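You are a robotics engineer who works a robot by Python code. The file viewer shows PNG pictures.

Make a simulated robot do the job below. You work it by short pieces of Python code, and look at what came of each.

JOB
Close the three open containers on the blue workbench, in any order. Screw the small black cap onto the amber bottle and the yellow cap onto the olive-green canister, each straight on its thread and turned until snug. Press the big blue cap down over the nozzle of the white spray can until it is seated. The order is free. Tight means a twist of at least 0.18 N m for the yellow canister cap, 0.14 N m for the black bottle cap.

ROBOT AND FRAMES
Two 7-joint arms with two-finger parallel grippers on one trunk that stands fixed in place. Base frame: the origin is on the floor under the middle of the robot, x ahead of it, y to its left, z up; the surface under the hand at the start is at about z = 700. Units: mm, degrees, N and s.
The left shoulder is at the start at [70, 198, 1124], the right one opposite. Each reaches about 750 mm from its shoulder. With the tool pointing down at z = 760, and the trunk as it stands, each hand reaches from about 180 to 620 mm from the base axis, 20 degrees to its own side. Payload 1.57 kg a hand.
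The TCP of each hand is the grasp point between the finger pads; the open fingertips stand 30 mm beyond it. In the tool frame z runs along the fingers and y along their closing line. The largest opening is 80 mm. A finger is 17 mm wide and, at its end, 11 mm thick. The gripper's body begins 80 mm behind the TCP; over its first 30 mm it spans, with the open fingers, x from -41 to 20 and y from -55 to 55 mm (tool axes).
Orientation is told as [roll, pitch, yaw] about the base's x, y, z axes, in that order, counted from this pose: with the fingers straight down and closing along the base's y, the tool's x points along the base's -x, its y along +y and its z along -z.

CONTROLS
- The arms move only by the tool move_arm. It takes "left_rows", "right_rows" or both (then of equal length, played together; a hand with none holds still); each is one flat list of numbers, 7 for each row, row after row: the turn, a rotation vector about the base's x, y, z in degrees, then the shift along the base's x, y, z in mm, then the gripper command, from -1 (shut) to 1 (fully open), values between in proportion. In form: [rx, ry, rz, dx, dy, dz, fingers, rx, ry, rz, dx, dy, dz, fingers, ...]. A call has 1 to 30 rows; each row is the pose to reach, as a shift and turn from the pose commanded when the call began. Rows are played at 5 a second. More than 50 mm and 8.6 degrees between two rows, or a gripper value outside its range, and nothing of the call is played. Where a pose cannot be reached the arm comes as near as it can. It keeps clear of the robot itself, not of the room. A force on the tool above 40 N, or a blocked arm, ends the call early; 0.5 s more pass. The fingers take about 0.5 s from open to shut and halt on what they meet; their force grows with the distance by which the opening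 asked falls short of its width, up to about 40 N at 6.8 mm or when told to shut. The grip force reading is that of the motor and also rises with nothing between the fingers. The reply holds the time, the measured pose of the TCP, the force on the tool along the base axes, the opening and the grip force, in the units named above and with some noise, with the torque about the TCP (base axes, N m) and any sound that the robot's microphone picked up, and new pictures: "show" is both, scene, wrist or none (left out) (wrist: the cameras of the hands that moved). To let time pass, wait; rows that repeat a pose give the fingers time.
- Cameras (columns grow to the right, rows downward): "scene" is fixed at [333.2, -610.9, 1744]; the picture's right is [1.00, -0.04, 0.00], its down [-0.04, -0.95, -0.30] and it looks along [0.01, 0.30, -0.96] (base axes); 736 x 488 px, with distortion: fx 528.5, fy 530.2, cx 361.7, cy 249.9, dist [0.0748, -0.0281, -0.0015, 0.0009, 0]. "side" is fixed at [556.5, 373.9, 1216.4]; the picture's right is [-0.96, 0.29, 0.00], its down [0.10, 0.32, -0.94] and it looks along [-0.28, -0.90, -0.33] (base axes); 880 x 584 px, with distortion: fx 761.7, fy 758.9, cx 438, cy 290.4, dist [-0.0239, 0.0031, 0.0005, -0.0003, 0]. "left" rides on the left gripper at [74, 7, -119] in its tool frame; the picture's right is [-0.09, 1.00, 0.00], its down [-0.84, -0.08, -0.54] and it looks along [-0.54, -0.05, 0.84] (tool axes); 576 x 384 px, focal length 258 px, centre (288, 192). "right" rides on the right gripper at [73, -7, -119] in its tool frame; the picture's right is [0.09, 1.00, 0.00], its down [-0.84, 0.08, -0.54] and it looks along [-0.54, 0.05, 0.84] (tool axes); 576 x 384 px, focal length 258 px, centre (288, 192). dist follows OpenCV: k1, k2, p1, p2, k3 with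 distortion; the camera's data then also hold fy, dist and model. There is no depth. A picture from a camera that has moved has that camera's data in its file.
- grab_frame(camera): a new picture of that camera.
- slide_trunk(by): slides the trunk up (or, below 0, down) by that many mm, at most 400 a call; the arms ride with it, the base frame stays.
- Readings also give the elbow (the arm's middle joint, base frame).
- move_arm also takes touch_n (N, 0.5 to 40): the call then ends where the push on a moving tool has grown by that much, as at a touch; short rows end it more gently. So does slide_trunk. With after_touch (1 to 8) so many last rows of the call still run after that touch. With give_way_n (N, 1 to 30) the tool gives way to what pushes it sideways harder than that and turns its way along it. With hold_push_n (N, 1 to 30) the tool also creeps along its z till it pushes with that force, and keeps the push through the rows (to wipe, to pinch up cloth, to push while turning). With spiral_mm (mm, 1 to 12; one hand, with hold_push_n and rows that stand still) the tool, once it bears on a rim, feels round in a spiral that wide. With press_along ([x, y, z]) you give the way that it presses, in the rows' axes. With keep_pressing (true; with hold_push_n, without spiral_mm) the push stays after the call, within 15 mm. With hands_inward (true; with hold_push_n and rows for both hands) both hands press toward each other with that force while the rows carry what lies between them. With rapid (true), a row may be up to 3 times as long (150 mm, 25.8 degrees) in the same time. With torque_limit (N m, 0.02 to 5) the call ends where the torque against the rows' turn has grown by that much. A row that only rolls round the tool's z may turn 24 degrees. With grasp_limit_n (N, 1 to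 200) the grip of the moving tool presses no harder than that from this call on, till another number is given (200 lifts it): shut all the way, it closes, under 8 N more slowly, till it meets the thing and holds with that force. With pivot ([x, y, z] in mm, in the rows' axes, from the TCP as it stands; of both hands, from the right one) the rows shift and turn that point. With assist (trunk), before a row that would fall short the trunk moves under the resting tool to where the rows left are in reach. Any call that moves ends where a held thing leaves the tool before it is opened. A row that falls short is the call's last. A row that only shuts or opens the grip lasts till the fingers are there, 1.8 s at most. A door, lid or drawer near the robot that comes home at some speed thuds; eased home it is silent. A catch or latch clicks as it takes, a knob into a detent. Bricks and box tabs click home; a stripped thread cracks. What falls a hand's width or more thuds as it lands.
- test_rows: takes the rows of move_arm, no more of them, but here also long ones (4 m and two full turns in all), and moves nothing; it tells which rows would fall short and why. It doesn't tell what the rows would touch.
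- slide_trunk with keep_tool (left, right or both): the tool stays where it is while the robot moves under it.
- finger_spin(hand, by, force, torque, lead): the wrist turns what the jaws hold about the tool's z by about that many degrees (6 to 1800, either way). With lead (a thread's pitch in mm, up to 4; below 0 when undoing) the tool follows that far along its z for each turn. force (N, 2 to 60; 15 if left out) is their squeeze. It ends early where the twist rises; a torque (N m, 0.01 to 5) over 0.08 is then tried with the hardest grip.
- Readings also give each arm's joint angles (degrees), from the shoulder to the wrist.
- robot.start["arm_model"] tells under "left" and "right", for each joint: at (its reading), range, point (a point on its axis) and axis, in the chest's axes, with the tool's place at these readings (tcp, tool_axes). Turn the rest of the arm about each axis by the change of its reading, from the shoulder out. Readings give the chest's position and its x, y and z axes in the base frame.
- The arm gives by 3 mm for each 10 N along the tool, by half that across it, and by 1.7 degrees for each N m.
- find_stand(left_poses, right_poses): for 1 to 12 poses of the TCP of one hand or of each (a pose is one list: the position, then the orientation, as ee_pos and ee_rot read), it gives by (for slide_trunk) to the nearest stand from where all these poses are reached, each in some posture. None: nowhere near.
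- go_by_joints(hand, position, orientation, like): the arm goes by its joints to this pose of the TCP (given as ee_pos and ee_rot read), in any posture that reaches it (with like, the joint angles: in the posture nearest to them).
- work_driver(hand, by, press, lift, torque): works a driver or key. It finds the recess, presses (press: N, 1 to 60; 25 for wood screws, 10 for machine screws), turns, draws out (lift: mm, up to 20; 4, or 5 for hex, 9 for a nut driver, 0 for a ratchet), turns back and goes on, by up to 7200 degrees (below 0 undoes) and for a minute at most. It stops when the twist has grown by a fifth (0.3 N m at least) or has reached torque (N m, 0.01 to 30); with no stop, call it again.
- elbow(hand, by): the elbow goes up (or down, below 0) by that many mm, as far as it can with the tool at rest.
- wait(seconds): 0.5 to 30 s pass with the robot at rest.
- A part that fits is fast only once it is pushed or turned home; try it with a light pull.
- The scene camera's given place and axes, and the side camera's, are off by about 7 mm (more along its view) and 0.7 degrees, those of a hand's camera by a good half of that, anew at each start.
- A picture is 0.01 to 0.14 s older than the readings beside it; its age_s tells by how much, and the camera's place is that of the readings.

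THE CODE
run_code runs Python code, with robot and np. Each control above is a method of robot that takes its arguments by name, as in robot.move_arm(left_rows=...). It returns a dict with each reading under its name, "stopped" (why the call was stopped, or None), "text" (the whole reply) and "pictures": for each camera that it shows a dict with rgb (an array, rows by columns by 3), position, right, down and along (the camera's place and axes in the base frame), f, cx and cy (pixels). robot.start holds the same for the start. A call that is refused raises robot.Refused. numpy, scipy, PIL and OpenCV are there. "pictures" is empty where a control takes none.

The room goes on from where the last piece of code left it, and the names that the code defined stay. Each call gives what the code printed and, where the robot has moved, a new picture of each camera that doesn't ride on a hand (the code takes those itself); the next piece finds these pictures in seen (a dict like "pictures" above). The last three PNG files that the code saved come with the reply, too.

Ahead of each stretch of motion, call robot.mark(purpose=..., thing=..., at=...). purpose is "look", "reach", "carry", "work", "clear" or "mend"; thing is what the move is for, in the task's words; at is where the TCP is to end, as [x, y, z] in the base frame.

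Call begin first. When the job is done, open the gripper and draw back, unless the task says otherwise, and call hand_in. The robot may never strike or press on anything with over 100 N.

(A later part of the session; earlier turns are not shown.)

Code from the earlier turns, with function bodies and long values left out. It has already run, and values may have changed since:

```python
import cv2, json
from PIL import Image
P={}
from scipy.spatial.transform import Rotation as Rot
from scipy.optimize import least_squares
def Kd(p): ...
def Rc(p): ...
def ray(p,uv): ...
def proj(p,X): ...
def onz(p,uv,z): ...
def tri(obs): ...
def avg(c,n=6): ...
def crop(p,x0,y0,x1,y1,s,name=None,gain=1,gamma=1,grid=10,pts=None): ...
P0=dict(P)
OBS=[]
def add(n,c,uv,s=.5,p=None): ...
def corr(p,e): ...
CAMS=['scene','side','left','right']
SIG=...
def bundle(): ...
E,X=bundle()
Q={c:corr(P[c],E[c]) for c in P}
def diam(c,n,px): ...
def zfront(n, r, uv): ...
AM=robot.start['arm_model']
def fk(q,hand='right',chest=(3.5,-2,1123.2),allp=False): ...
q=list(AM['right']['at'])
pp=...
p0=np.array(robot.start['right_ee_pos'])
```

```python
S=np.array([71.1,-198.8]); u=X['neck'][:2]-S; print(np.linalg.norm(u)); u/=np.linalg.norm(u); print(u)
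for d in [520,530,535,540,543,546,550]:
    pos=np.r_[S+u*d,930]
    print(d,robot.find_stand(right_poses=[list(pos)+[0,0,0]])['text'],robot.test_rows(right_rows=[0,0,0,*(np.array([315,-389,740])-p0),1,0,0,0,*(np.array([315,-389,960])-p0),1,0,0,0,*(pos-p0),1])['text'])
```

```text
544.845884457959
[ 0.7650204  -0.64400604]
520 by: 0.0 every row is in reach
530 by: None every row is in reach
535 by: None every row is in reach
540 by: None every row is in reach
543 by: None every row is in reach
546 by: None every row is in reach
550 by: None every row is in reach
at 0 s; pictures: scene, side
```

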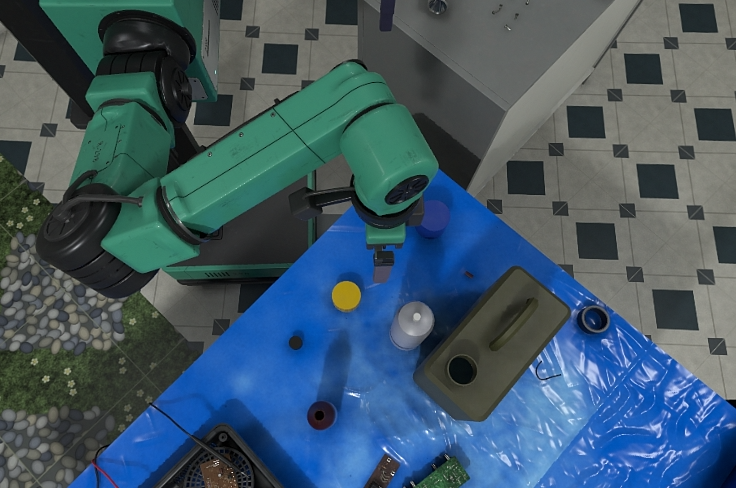

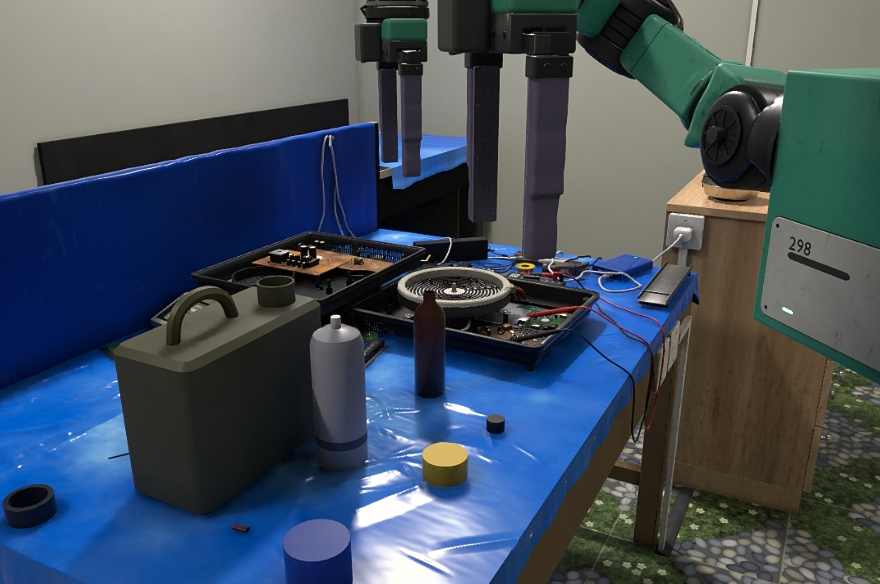

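```python
from scipy.interpolate import CubicSpline, PchipInterpolator
CMD={'p':p0.copy(),'R':Rot.from_euler('xyz',robot.start['right_ee_rot'],degrees=True)}
LAST=robot.start
def Ry(y): return Rot.from_euler('z',y,degrees=True)
def show(r):
    global LAST; LAST=r
    print('\n'.join(l for l in r['text'].split('\n') if not l.startswith(('left_','chest axes','trunk travel'))))
def plan(pts,R=None,g=1,g0=None,step=42,astep=7.5,dyaw=None,nmin=2):
    W=np.array([CMD['p']]+[np.array(q,float) for q in pts]); d=np.r_[0,np.cumsum(np.linalg.norm(np.diff(W,axis=0),axis=1)+1e-6)]
    sp=PchipInterpolator(d,W); tt=np.linspace(0,d[-1],400); C=sp(tt); s=np.r_[0,np.cumsum(np.linalg.norm(np.diff(C,axis=0),axis=1)+1e-9)]
    rv=np.zeros(3) if R is None else (R*CMD['R'].inv()).as_rotvec(degrees=True)
    if dyaw is not None: rv=np.array([0,0,float(dyaw)])
    for n in range(nmin,31):
        k=np.arange(n)+.5; v=np.minimum(1,np.minimum(k/2.0,(n-k)/2.5)); f=np.cumsum(v)/v.sum(); m=v.max()/v.sum()
        if m*s[-1]<=step and m*np.linalg.norm(rv)<=astep: break
    rows=[]
    for a in f:
        q=np.array([np.interp(a*s[-1],s,C[:,i]) for i in range(3)])
        rows+= [*(rv*a),*(q-CMD['p']),g if g0 is None else g0+(g-g0)*a]
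    return [float(x) for x in rows]
def sync(r):
    CMD['p']=np.array(r['right_ee_pos'],float); CMD['R']=Rot.from_euler('xyz',r['right_ee_rot'],degrees=True)
def play(rows,**kw):
    r=robot.move_arm(right_rows=rows,**kw); show(r)
    if r['stopped'] or 'hold_push_n' in kw or 'give_way_n' in kw: sync(r)
    else:
        CMD['p']=CMD['p']+rows[-4:-1]; CMD['R']=Rot.from_rotvec(rows[-7:-4],degrees=True)*CMD['R']
    return r
def gw(w): return w/40-1
tgt=[491.6,-241.5,815]
rows=plan([[470,-268,960],tgt],Ry(-25),1)
t=robot.test_rows(right_rows=rows+rows[-7:-2]+[rows[-2]-62,1])['text']; print(len(rows)//7,t)
if 'every row' in t:
    robot.mark(purpose='reach',thing='big blue cap',at=[491.6,-241.5,755])
    r=play(rows)
    P={c:avg(c) for c in ['scene','side','right']}; P1=dict(P); R1=r
    crop(P['right'],0,0,576,384,2,'a.png',grid=20,gamma=.7)
```

```text
12 right hand would fall short: row 13 (row 13: joint 1, 2 at its end (1 is at the shoulder); short by 31.0 mm and 0.0 degrees; another posture of the arm reaches the last pose; with assist the robot looks for a place from which the rows are in reach)
at 0 s; pictures: scene, side
```

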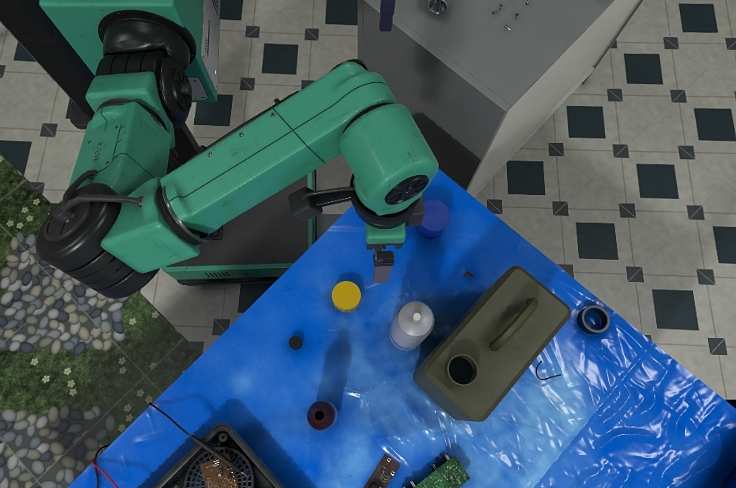

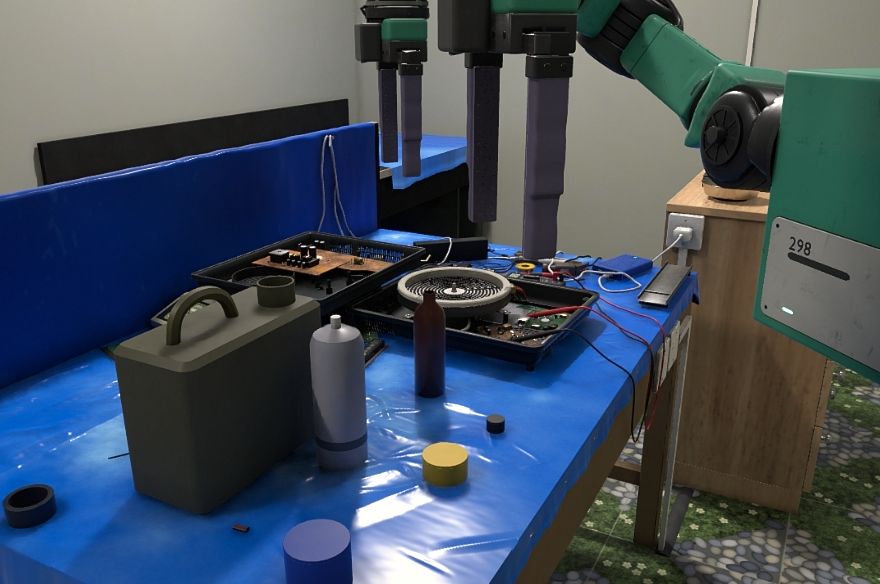

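```python
def ext(rows,pts):
    out=list(rows)
    for q,y in pts: out+=[0,0,float(y),*(np.array(q)-CMD['p']),1]
    return [float(x) for x in out]
for via in ([[420,-330,900]],[[395,-355,900]],[[385,-365,880]],[[370,-380,880]],[[350,-380,860]],[[330,-380,840]]):
    rows=plan(via+[tgt],Ry(-25),1)
    print(via,len(rows)//7,robot.test_rows(right_rows=ext(rows,[([491.6,-241.5,750],-25),([480,-280,960],-30),([428,-463,960],-41),([428,-463,905],-41),([428,-463,960],-41),([315,-389,738],100),([315,-389,960],100),([488,-550,965],100),([488,-550,930],100)]))['text'])
```

```text
[[420, -330, 900]] 12 right hand would fall short: row 13, 20, 21 (row 13: joint 1, 2 at its end (1 is at the shoulder); short by 33.0 mm and 0.0 degrees; another posture of the arm reaches the last pose; with assist the robot looks for a place from which the rows are in reach)
[[395, -355, 900]] 12 every row is in reach
[[385, -365, 880]] 13 every row is in reach
[[370, -380, 880]] 13 every row is in reach
[[350, -380, 860]] 14 every row is in reach
[[330, -380, 840]] 14 every row is in reach
at 0 s; pictures: scene, side
```

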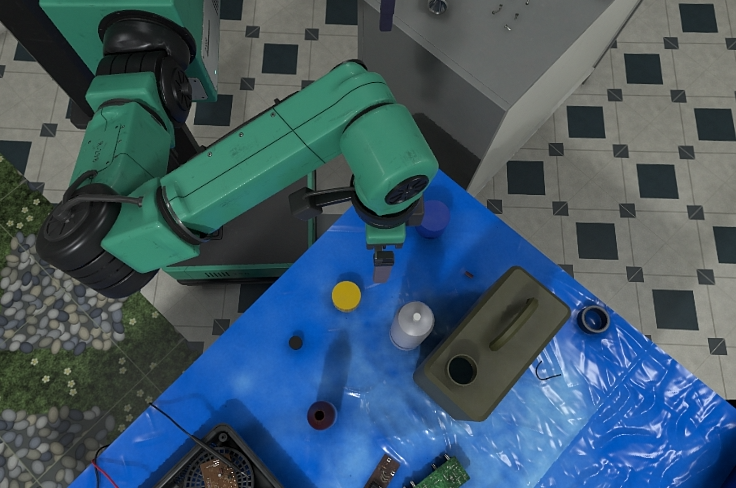

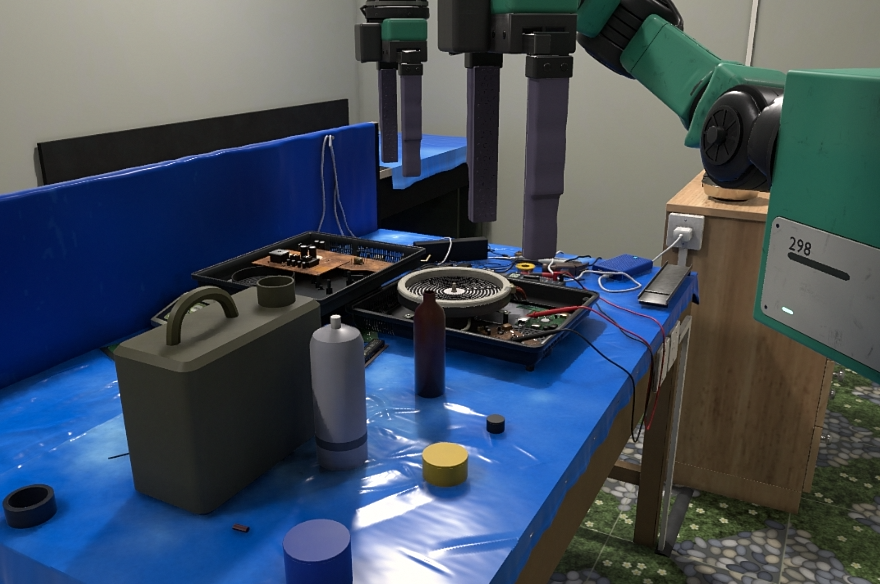

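```python
rows=plan([[380,-348,885],tgt],Ry(-25),1,step=38)
t=robot.test_rows(right_rows=ext(rows,[([491.6,-241.5,750],-25)]))['text']; print(t)
if 'every row' in t:
    robot.mark(purpose='reach',thing='big blue cap',at=[491.6,-241.5,755])
    r=play(rows)
    P={c:avg(c) for c in ['scene','side','right','left']}; P1=dict(P); R1=r
    crop(P['right'],0,0,576,384,2,'a.png',grid=20,gamma=.7)
    crop(P['left'],0,0,576,384,2,'b.png',grid=20,gamma=.7)
```

```text
every row is in reach
clock: 3.9
right_ee_pos: [489.9, -240.9, 816.3]
right_ee_rot: [0.1, -0.1, -25.3]
right_ft_force: [0.6, 0.1, -0.5]
right_moment: [-0.01, 0.0, 0.0]
right_gripper_width: 80.2
right_gripper_force: 0.0
right_joint angles: [39.4, 40.5, -41.7, 97.7, 54.6, -102.4, 62.3]
right_elbow: [213.6, -344.5, 978.3]
right joints allow a turn about the tool's z of: [120.0, -240.0]
chest position: [3.1, -1.2, 1123.6]
at 4 s; pictures: scene, side, a.png, b.png
```

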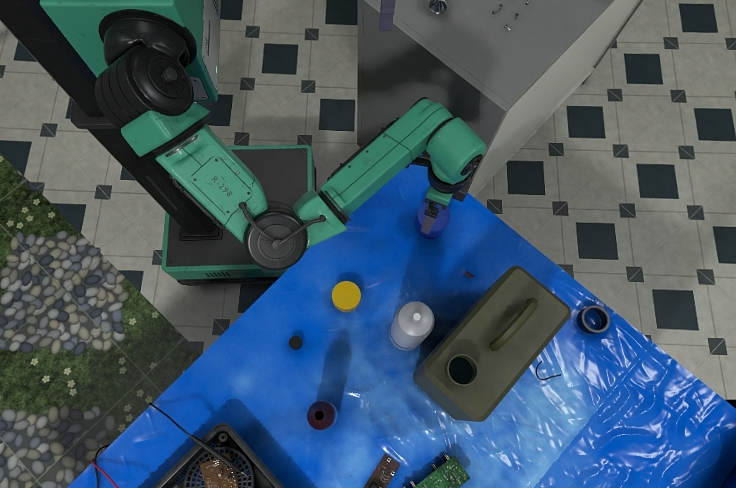

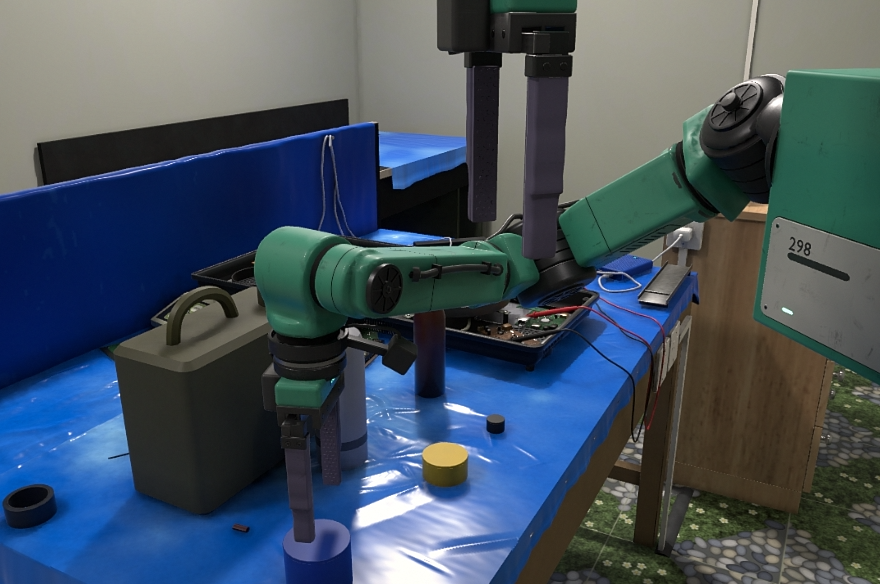

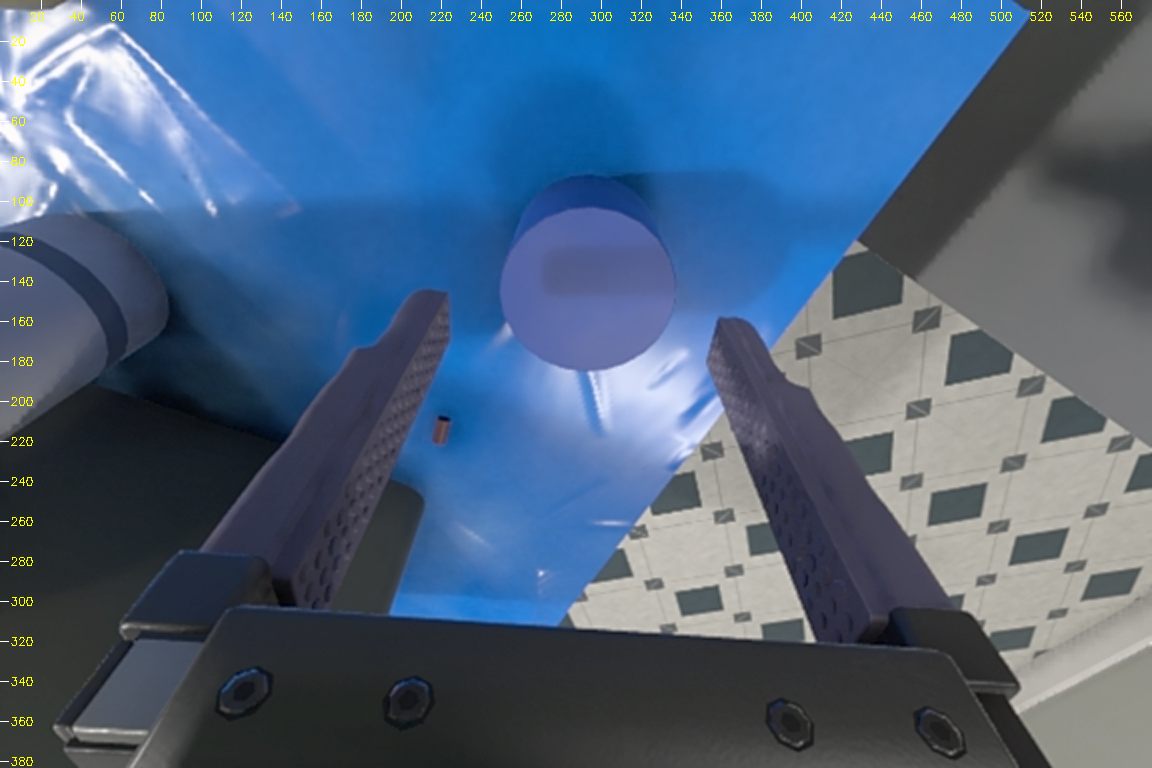

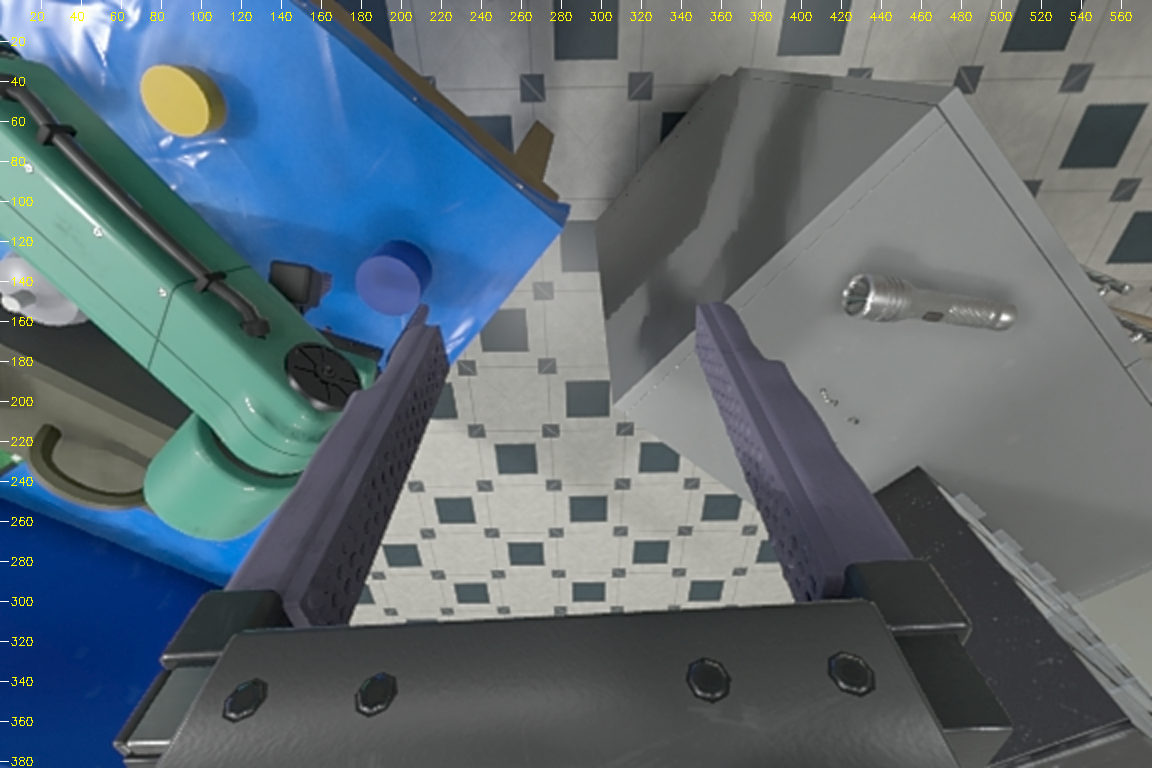

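```python
from scipy.ndimage import map_coordinates, gaussian_filter1d
def avg(c,n=6):
    rs=[robot.grab_frame(camera=c) for i in range(n)]; ps=[r['pictures'][c] for r in rs]
    p=dict(ps[-1]); p['rgb']=np.mean([q['rgb'].astype(float) for q in ps],0).round().astype(np.uint8)
    p['position']=np.mean([q['position'] for q in ps],0)
    U,_,V=np.linalg.svd(np.mean([Rc(q) for q in ps],0)); p['right'],p['down'],p['along']=U@V; p['cam']=c
    if 'right_ee_pos' in rs[0]:
        p['tcp']=np.mean([r['right_ee_pos'] for r in rs],0); p['rot']=Rot.from_euler('xyz',[r['right_ee_rot'] for r in rs],degrees=True).mean()
    p['spread']=np.std([q['position'] for q in ps],0)
    return p
for D in (P0,P1):
    for c in D: D[c]['cam']=c
P1['right']=avg('right'); print(P1['right']['spread'],P1['right'].get('tcp'),robot.grab_frame(camera='right').keys())
def circ(c,r,a): a=np.radians(a); return np.c_[c[0]+r*np.cos(a),c[1]+r*np.sin(a),np.full(len(a),c[2])]
def edges(p,c,r,a0=-180,a1=180,n=36,w=2.5,minc=3,it=2):
    # angles counted from the direction toward the camera
    q=corr(p,E[p['cam']]); d=q['position'][:2]-np.array(c[:2]); b=np.degrees(np.arctan2(d[1],d[0]))
    a=b+a0+(np.arange(n)+.5)/n*(a1-a0)
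    uv=proj(q,circ(c,r,a)); t=proj(q,circ(c,r,a+1))-proj(q,circ(c,r,a-1)); t/=np.linalg.norm(t,axis=1)[:,None]; N=np.c_[t[:,1],-t[:,0]]
    im=cv2.cvtColor(p['rgb'].astype(np.float32),cv2.COLOR_RGB2YCrCb)*np.array([1,.7,.7]); sh=np.zeros(2)
    for k in range(it):
        ww=w if k==0 else min(w,1.5); s=np.arange(-ww,ww+.01,.1); out=[];NN=[];D=[]
        for u_,n_ in zip(uv,N):
            L=u_+sh+s[:,None]*n_
            if L.min()<1 or L[:,0].max()>im.shape[1]-2 or L[:,1].max()>im.shape[0]-2: continue
            pr=np.array([np.mean([map_coordinates(im[...,ch],[L[:,1]+o*n_[0],L[:,0]-o*n_[1]],order=1) for o in(-.7,0,.7)],0) for ch in range(3)])
            g=np.linalg.norm(gaussian_filter1d(pr,5,axis=1,order=1,mode='nearest'),axis=0)*10; i=g.argmax()
            if g[i]>minc and 3<i<len(s)-4: out.append(L[i]);NN.append(n_);D.append((L[i]-u_)@n_)
        if len(out)<3: return np.zeros((0,2))
        NN=np.array(NN);D=np.array(D); sh=least_squares(lambda x:np.r_[NN@x-D,.3*x],[0,0],loss='soft_l1',f_scale=.3).x
    return np.array(out)
G=dict(zt=704.5,bx=491.6,by=-241.5,bz=755.1,br=32.2,yx=314.7,yy=-388.6,yz=732.4,yr=27.8,kx=216.1,ky=-474,kz=720.5,kr=12.3,
       cx=428.4,cy=-463.5,crz=875,crr=28.7,cnz=896.6,cnr=6.3,cr=32.2,cs1=728,cs2=740,nx=487.9,ny=-549.7,nz=919,nr=23.6,nri=20.8,nbz=893,ox=269.8,oy=-606,oz=863.5,ori=7)
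CO=[]
def addc(p,keys,a0=-180,a1=180,n=36,w=2.5,keep=None):
    v=[G[k] for k in keys]; e=edges(p,v[:3],v[3],a0,a1,n,w)
    if keep is not None and len(e): e=e[keep(e)]
    if len(e): CO.append((p,keys,e))
    return e
BT=('bx','by','bz','br');BB=('bx','by','zt','br');YT=('yx','yy','yz','yr');YB=('yx','yy','zt','yr');KT=('kx','ky','kz','kr');KB=('kx','ky','zt','kr')
CR=('cx','cy','crz','crr');CN=('cx','cy','cnz','cnr');NO=('nx','ny','nz','nr');NI=('nx','ny','nz','nri');NB=('nx','ny','nbz','nr');OI=('ox','oy','oz','ori')
s=P0['scene']; addc(s,BT,keep=lambda e:e[:,0]>425);addc(s,YT);addc(s,KT);addc(s,CR,-70,70);addc(s,CN,n=12);addc(s,NI,w=1.5);addc(s,OI,n=12);addc(s,BB,-50,50,12)
s=P0['side']; addc(s,BT);addc(s,YT);addc(s,YB,-70,70,18);addc(s,KT,n=20);addc(s,KB,-70,70,10);addc(s,CR,-80,80,24);addc(s,CN,n=12,w=1.5);addc(s,NB,-70,70,14)
s=P0['right']; addc(s,YT);addc(s,BT,-90,90,16);addc(s,BB,-70,70,14);addc(s,CR,keep=lambda e:e[:,0]>224);addc(s,CN,n=12,w=1.5)
s=P0['left']; addc(s,YT);addc(s,YB,-70,70,14);addc(s,BT);addc(s,BB,-70,70,14);addc(s,CR,-90,90,20)
s=P1['right']; addc(s,BT,n=48,w=5);addc(s,BB,-55,55,18,w=5)
def vis(p,box,s,name,gamma=.7):
    e=[o[2] for o in CO if o[0] is p]; return crop(p,*box,s,name,gamma=gamma,pts=np.vstack(e) if e else None)
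vis(P0['side'],(240,260,520,584),4,'a.png');vis(P0['scene'],(280,190,490,440),5,'b.png');vis(P1['right'],(180,70,400,230),6,'c.png');
```

```text
[0. 0. 0.] None dict_keys(['stopped', 'text', 'taken', 'pictures'])
at 4 s; pictures: a.png, b.png, c.png
```

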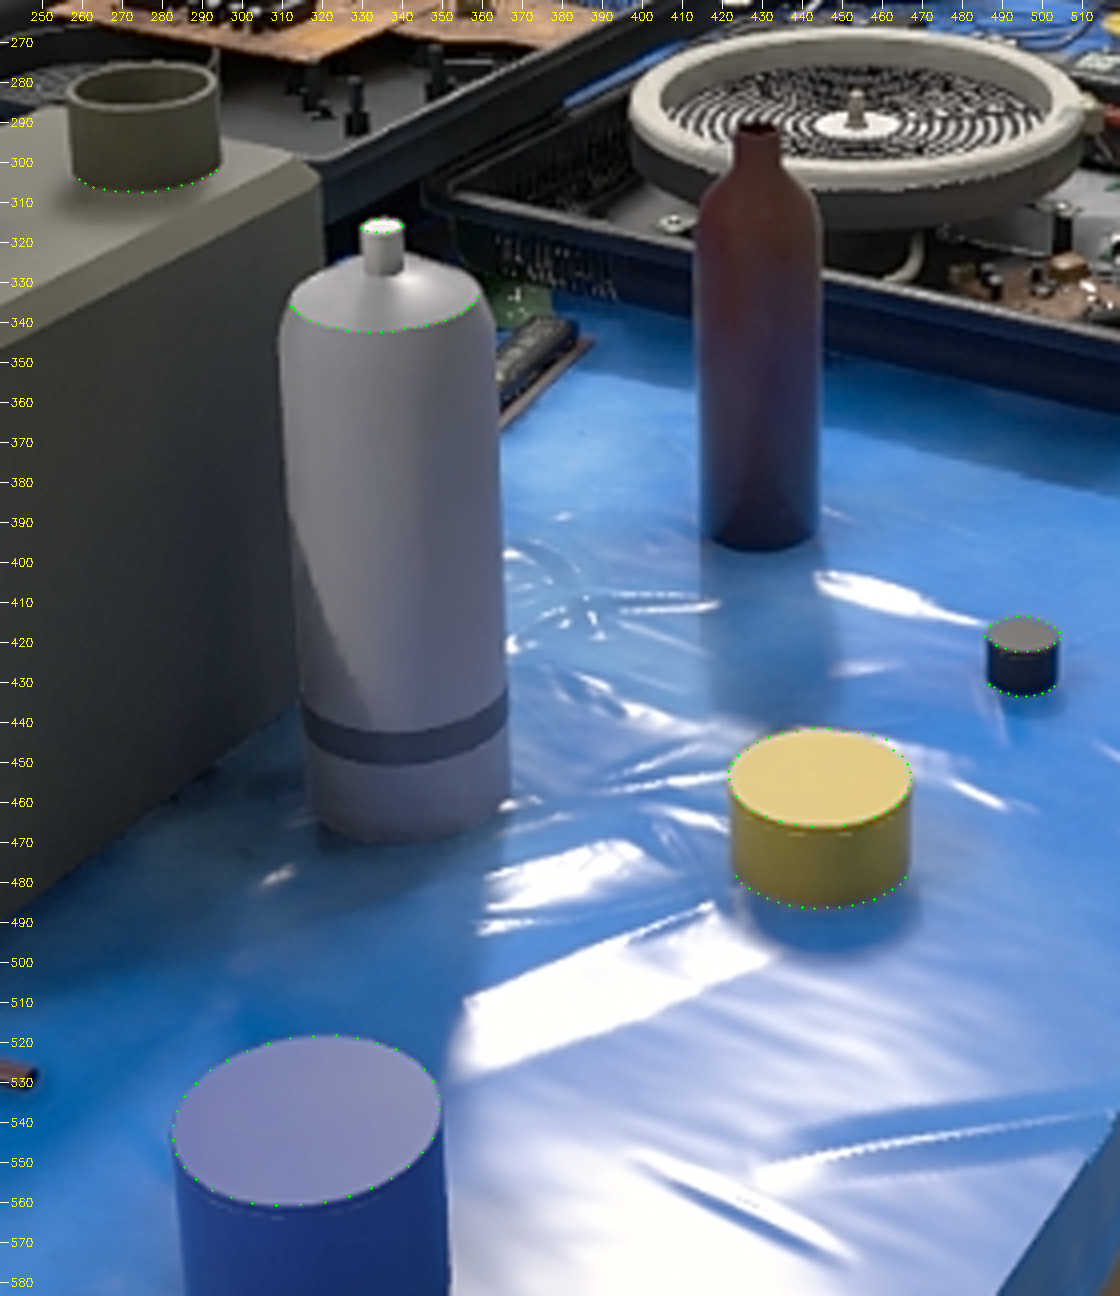

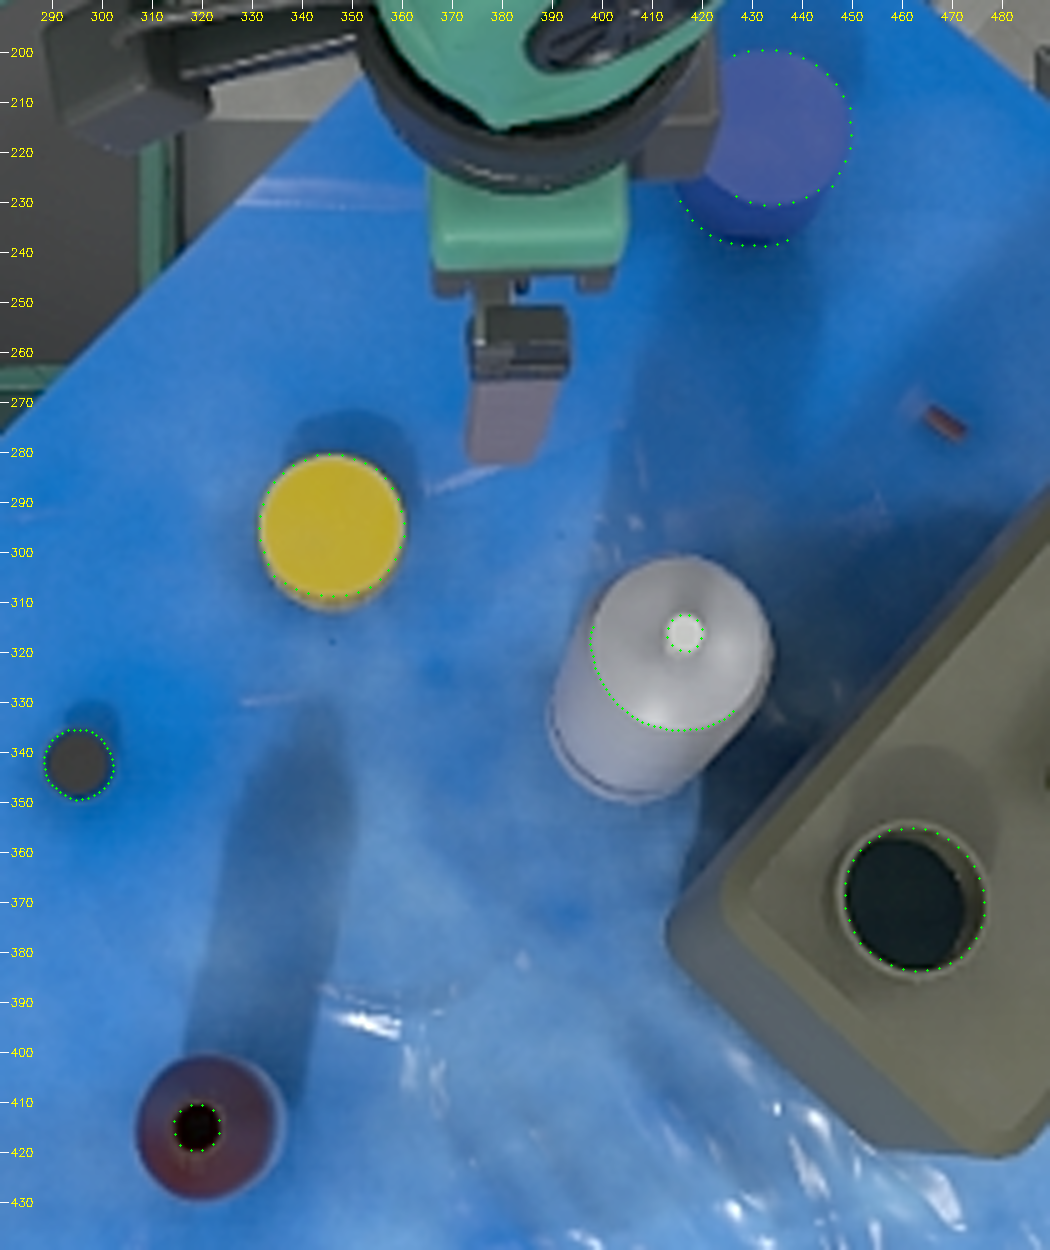

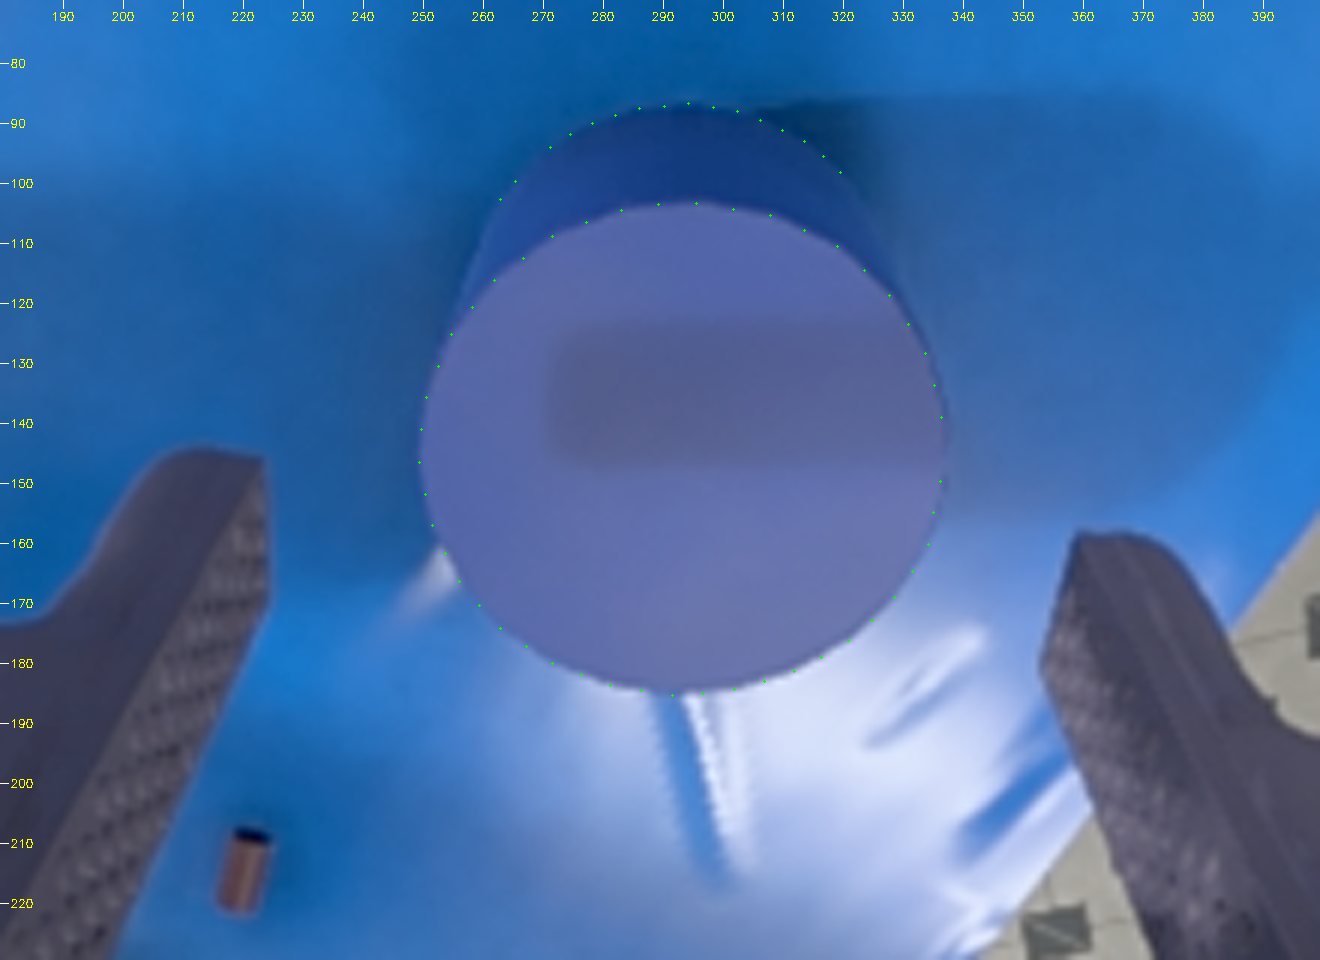

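```python
T0=np.diag([-1.,1,-1])
def toolR(rot): return Rot.from_euler('xyz',rot,degrees=True).as_matrix()@T0
# nominal camera in tool frame
def camtool(p,r):
    RT=toolR(r['right_ee_rot']); return RT.T@(p['position']-r['right_ee_pos']), Rc(p)@RT
a=camtool(P0['right'],robot.start); b=camtool(P1['right'],R1); print(a,b)
CT=dict(P0['right']); CT['position']=(a[0]+b[0])/2; U,_,V=np.linalg.svd(a[1]+b[1]); CT['right'],CT['down'],CT['along']=U@V
def tool_of(p):
    RT=Rc(p).T@Rc(CT); return p['position']-RT@CT['position'],RT
G.update(fw=8.,fz=30.,rx=560.2,ry=-351.1,rz=705.6)
FT=[((1,-40.05),(223.5,145.8)),((-1,-40.05),(224.5,169.5)),((1,40.05),(358.8,158.3)),((-1,40.05),(352.8,181.5))]
PO=[(P0['side'],('nx','ny','nz'),(275.2,281.0),.3),(P0['side'],('ox','oy','oz'),(428.8,291.7),.3),
    (P0['scene'],('rx','ry','rz'),(468.8,274.2),.6),(P0['left'],('rx','ry','rz'),(162.8,166),.6),(P1['right'],('rx','ry','rz'),(220.2,214.8),.8)]
PRI={'fw':(8.3,1),'fz':(30,.7)}
def fproj(p,X):
    Y=(np.atleast_2d(X)-p['position'])@Rc(p).T; x=Y[:,0]/Y[:,2]; y=Y[:,1]/Y[:,2]
    if 'dist' in p:
        k1,k2,p1,p2,k3=p['dist']; r2=x*x+y*y; f=1+k1*r2+k2*r2*r2
        x,y=x*f+2*p1*x*y+p2*(r2+2*x*x),y*f+p1*(r2+2*y*y)+2*p2*x*y
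    return np.c_[x*p['f']+p['cx'],y*p.get('fy',p['f'])+p['cy']]
def cres(q,v,e):
    K,d=Kd(q); n=cv2.undistortPoints(e[:,None].astype(float),K,d)[:,0]; D=np.c_[n,np.ones(len(n))]@Rc(q)
    H=q['position']+D*((v[2]-q['position'][2])/D[:,2])[:,None]; a=np.degrees(np.arctan2(H[:,1]-v[1],H[:,0]-v[0]))
    u=fproj(q,circ(v,v[3],a)); t=fproj(q,circ(v,v[3],a+.2))-u; t/=np.linalg.norm(t,axis=1)[:,None]
    return (e-u)[:,0]*t[:,1]-(e-u)[:,1]*t[:,0]
PE={}
def bundle2(pr=True):
    global E
    keys=sorted({k for o in CO for k in o[1]}|{k for o in PO for k in o[1]}|set(PRI))
    hp=list({id(o[0]):0 for o in CO+PO if o[0]['cam'] in('right','left')}); nk=len(keys)
    x0=np.r_[np.concatenate([E[c] for c in CAMS]),[G[k] for k in keys],np.concatenate([PE.get(h,np.zeros(6)) for h in hp])]
    def f(x):
        e={c:x[6*i:6*i+6] for i,c in enumerate(CAMS)}; g=dict(zip(keys,x[24:24+nk])); pe=dict(zip(hp,x[24+nk:].reshape(-1,6)))
        r=[e[c]/SIG[c] for c in CAMS]+[v/[.25,.25,.25,.06,.06,.06] for v in pe.values()]+[[(g[k]-m)/s for k,(m,s) in PRI.items()]]
        ch={}
        def cam(p):
            if id(p) not in ch: ch[id(p)]=corr(p,e[p['cam']]+pe.get(id(p),0))
            return ch[id(p)]
        for p,ks,ed in CO:
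            z=cres(cam(p),[g[k] for k in ks],ed); z=np.sign(z)*.35*np.sqrt(np.log1p((z/.35)**2)); r.append(z/.25*np.sqrt(min(1,6/len(z))))
        for p,ks,uv,s in PO: r.append((fproj(cam(p),np.array([g[k] for k in ks]))[0]-uv)/s)
        q=corr(CT,e['right'])
        for (sx,y),uv in FT: r.append((fproj(q,np.array([sx*g['fw'],y,g['fz']]))[0]-uv)/.7)
        return np.concatenate(r)
    s=least_squares(f,x0,x_scale='jac',max_nfev=25); C=np.sqrt(np.diag(np.linalg.inv(s.jac.T@s.jac)))
    E={c:s.x[6*i:6*i+6] for i,c in enumerate(CAMS)}; G.update(zip(keys,s.x[24:24+nk])); PE.update(zip(hp,s.x[24+nk:].reshape(-1,6)))
    if pr:
        print('cost',round(s.cost,1)); [print(c,E[c].round(2)) for c in E]
        print('  '.join(f'{k}={G[k]:.1f}({C[24+i]:.1f})' for i,k in enumerate(keys)))
bundle2()
print(np.hypot(G['nx']-S[0],G['ny']-S[1]))
```

```text
(array([  73.6314106 ,   -7.37223054, -119.74370793]), array([[ 9.07646243e-02,  9.95859926e-01, -5.83175889e-04],
       [-8.34835213e-01,  7.58397406e-02, -5.45317441e-01],
       [-5.43017570e-01,  4.99574452e-02,  8.38309622e-01]])) (array([  72.94807073,   -6.72026293, -119.23941061]), array([[ 9.22864562e-02,  9.95732489e-01, -1.43895193e-04],
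       [-8.37656949e-01,  7.75575704e-02, -5.40662242e-01],
       [-5.38343799e-01,  5.00163371e-02,  8.41239752e-01]]))
cost 49.6
scene [-0.18 -0.23 20.05  0.15 -0.36  0.29]
side [-4.38 -0.64 -8.68 -0.09 -0.03 -0.12]
left [ 1.88 -0.08 -2.01 -0.07 -0.32  0.16]
right [-0.83 -2.34  8.29  0.06  0.17  0.28]
br=32.2(0.1)  bx=495.4(0.6)  by=-240.1(0.4)  bz=750.3(1.3)  cnr=5.8(0.1)  cnz=891.9(1.2)  crr=28.0(0.1)  crz=870.0(1.2)  cx=431.8(0.7)  cy=-462.3(0.5)  fw=8.0(0.2)  fz=29.6(0.7)  kr=12.6(0.2)  kx=219.5(0.9)  ky=-473.1(1.0)  kz=714.5(1.5)  nbz=887.4(1.3)  nr=22.6(0.7)  nri=20.8(0.2)  nx=491.9(0.8)  ny=-548.2(0.8)  nz=914.6(1.3)  ori=7.0(0.2)  ox=273.1(1.0)  oy=-605.1(1.0)  oz=858.1(1.4)  rx=564.0(1.2)  ry=-349.6(1.1)  rz=700.1(2.2)  yr=27.9(0.1)  yx=318.3(0.6)  yy=-388.3(0.7)  yz=726.5(1.5)  zt=698.1(1.5)
546.9479189429679
at 4 s; pictures: none, as the robot has not moved
```

```python
def fingerpts(T,RT,w=80):
    L=[]
    for sy in(-1,1):
        for x in(-8,8):
            for y in(w/2,w/2+11): L.append(T+RT@np.array([x,sy*y,30]))
    return np.array(L)
qs=corr(P0['side'],E['side'])
crop(P1['side'],270,450,370,570,9,'a.png',gamma=.6,pts=fproj(qs,fingerpts(*tool_of(P1['right']))))
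crop(P0['side'],360,120,580,280,7,'b.png',gamma=.6,pts=np.r_[fproj(qs,fingerpts(*tool_of(P0['right']))),fproj(qs,fingerpts(np.array(robot.start['left_ee_pos']),toolR(robot.start['left_ee_rot'])))]);
qc=corr(P0['scene'],E['scene'])
a=crop(P1['scene'],405,190,465,250,10,gamma=.6,pts=fproj(qc,fingerpts(*tool_of(P1['right']))));b=crop(P0['scene'],355,235,415,295,10,gamma=.6,pts=fproj(qc,fingerpts(*tool_of(P0['right']))))
Image.fromarray(np.hstack([a,b])).save('c.png')
```

```text
at 4 s; pictures: a.png, b.png, c.png
```

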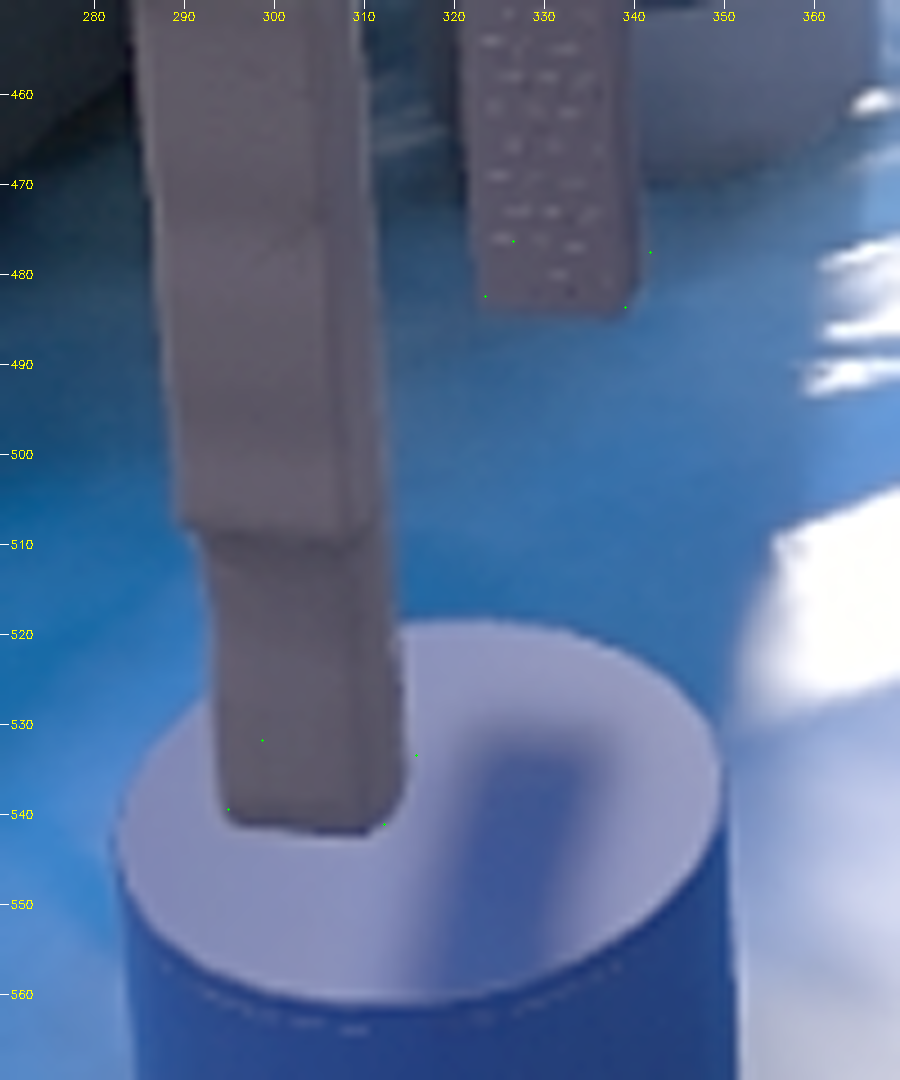

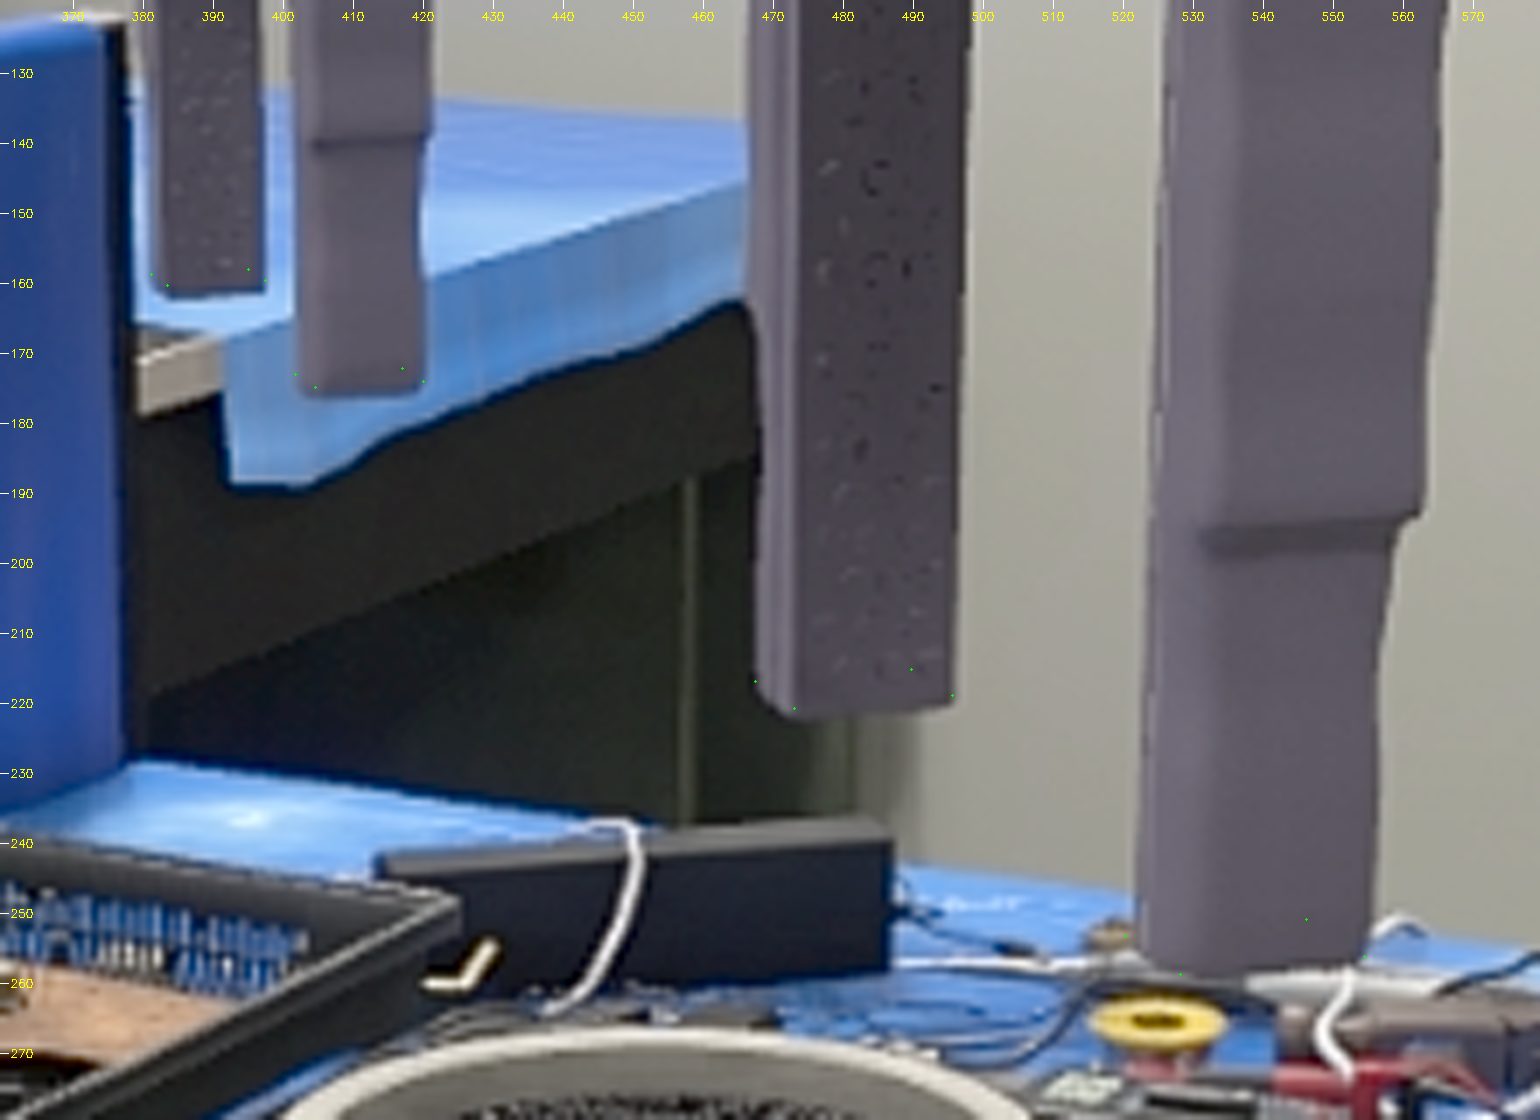

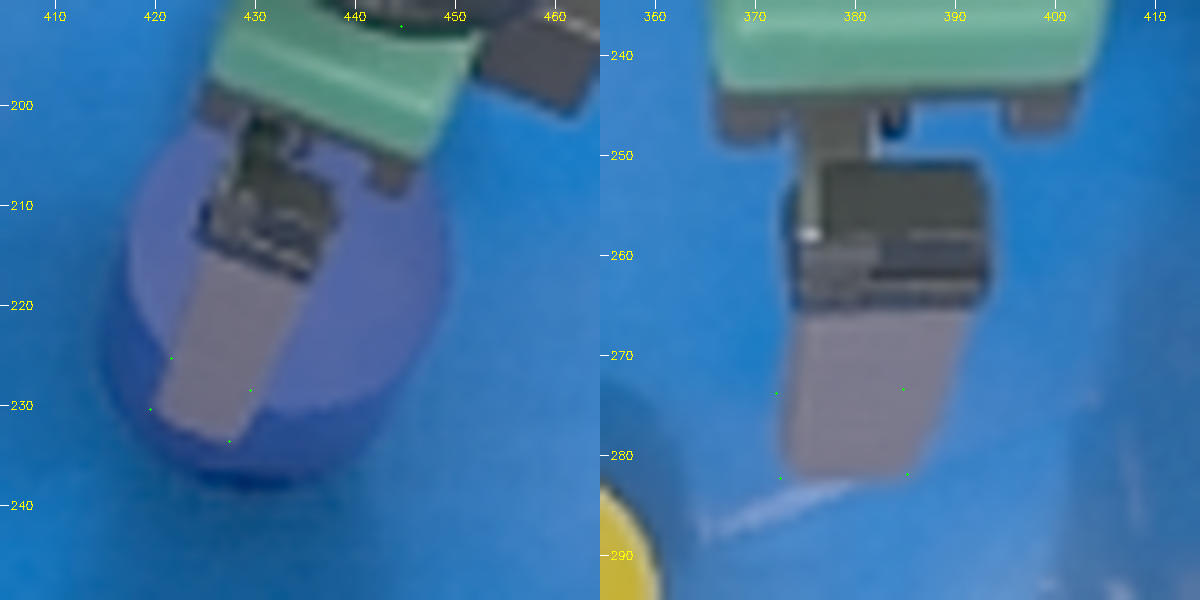

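```python
NT=[0]
def addtip(pf,ph,tp,uv,s=.6):
    T,RT=tool_of(ph); W=T+RT@np.array(tp,float); ks=tuple(f't{NT[0]}{a}' for a in 'xyz'); NT[0]+=1
    for k,v in zip(ks,W): G[k]=v; PRI[k]=(v,.5)
    PO.append((pf,ks,uv,s))
addtip(P1['side'],P1['right'],(0,-40,30),(330.7,484.7));addtip(P1['side'],P1['right'],(0,50.5,30),(303.0,541.8))
addtip(P0['side'],P0['right'],(0,-40,30),(390.3,161.6));addtip(P0['side'],P0['right'],(0,50.5,30),(411.9,176.0))
addtip(P1['scene'],P1['right'],(0,-51,30),(424.2,232.2));addtip(P0['scene'],P0['right'],(0,-51,30),(379.6,282.0))
SIG['scene'][2]=SIG['side'][2]=14; SIG['right'][2]=SIG['left'][2]=7
def summary(): print({c:E[c].round(2).tolist() for c in E}); print('  '.join(f'{k}={v:.1f}' for k,v in G.items() if not(k[0]=='t' and k[1].isdigit())))
bundle2(False); summary()
def here():
    return tool_of(robot.grab_frame(camera='right')['pictures']['right'])[0]*.5+np.array(LAST['right_ee_pos'])*.5
CMD['p']=here(); print(CMD['p'])
tgt=[G['bx'],G['by'],G['zt']+50]
robot.mark(purpose='reach',thing='big blue cap',at=tgt)
rows=plan([[tgt[0],tgt[1],790],tgt],Ry(-25),1,step=20)
r=play(rows)
p=avg('right'); P2={'right':p}; print(tool_of(p)[0])
addc(p,BT,n=48,w=4,keep=lambda e:(e[:,0]>222)&(e[:,0]<358)); addc(p,BB,-55,55,18,w=4)
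vis(p,(150,70,430,300),4,'a.png'); bundle2(False); summary()
```

```text
{'scene': [-0.49, 0.38, 20.27, 0.08, -0.35, 0.3], 'side': [-3.93, -2.31, -8.33, -0.07, -0.03, -0.1], 'left': [1.65, 0.04, -3.19, -0.05, -0.32, 0.17], 'right': [-0.98, -2.03, 7.42, 0.04, 0.13, 0.25]}
zt=699.9  bx=494.8  by=-240.1  bz=752.0  br=32.1  yx=317.9  yy=-388.1  yz=728.3  yr=27.9  kx=219.3  ky=-472.7  kz=716.3  kr=12.5  cx=431.2  cy=-462.0  crz=871.5  crr=28.0  cnz=893.4  cnr=5.8  cr=32.2  cs1=728.0  cs2=740.0  nx=491.3  ny=-547.9  nz=916.1  nr=22.6  nri=20.7  nbz=888.9  ox=272.9  oy=-604.6  oz=859.7  ori=7.0  fw=8.0  fz=29.2  rx=563.2  ry=-349.3  rz=701.7
[ 489.97258977 -240.75126801  816.07369955]
clock: 5.4
right_ee_pos: [495.3, -239.6, 748.7]
right_ee_rot: [0.1, 0.2, -25.2]
right_ft_force: [0.0, -0.3, 0.2]
right_moment: [0.03, 0.02, 0.03]
right_gripper_width: 80.2
right_gripper_force: 0.0
right_joint angles: [36.4, 36.9, -45.8, 88.2, 49.7, -92.6, 59.0]
right_elbow: [208.3, -332.6, 964.3]
right joints allow a turn about the tool's z of: [150.0, -240.0]
chest position: [3.2, -1.2, 1123.6]
[ 494.40325803 -237.99965834  748.92326495]
{'scene': [-0.49, 0.96, 19.46, 0.03, -0.34, 0.33], 'side': [-3.63, -2.94, -9.12, -0.03, -0.01, -0.08], 'left': [2.01, 0.08, -3.84, -0.05, -0.36, 0.18], 'right': [-1.22, -1.95, 7.09, 0.07, 0.06, 0.24]}
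zt=699.6  bx=494.9  by=-239.5  bz=752.0  br=32.1  yx=317.8  yy=-387.8  yz=728.1  yr=27.9  kx=219.2  ky=-472.5  kz=716.0  kr=12.5  cx=431.3  cy=-461.9  crz=871.3  crr=28.0  cnz=893.3  cnr=5.8  cr=32.2  cs1=728.0  cs2=740.0  nx=491.5  ny=-547.8  nz=915.9  nr=22.6  nri=20.8  nbz=888.7  ox=272.9  oy=-604.7  oz=859.4  ori=7.0  fw=8.0  fz=29.0  rx=563.4  ry=-348.8  rz=701.6
at 5 s; pictures: scene, side, a.png
```

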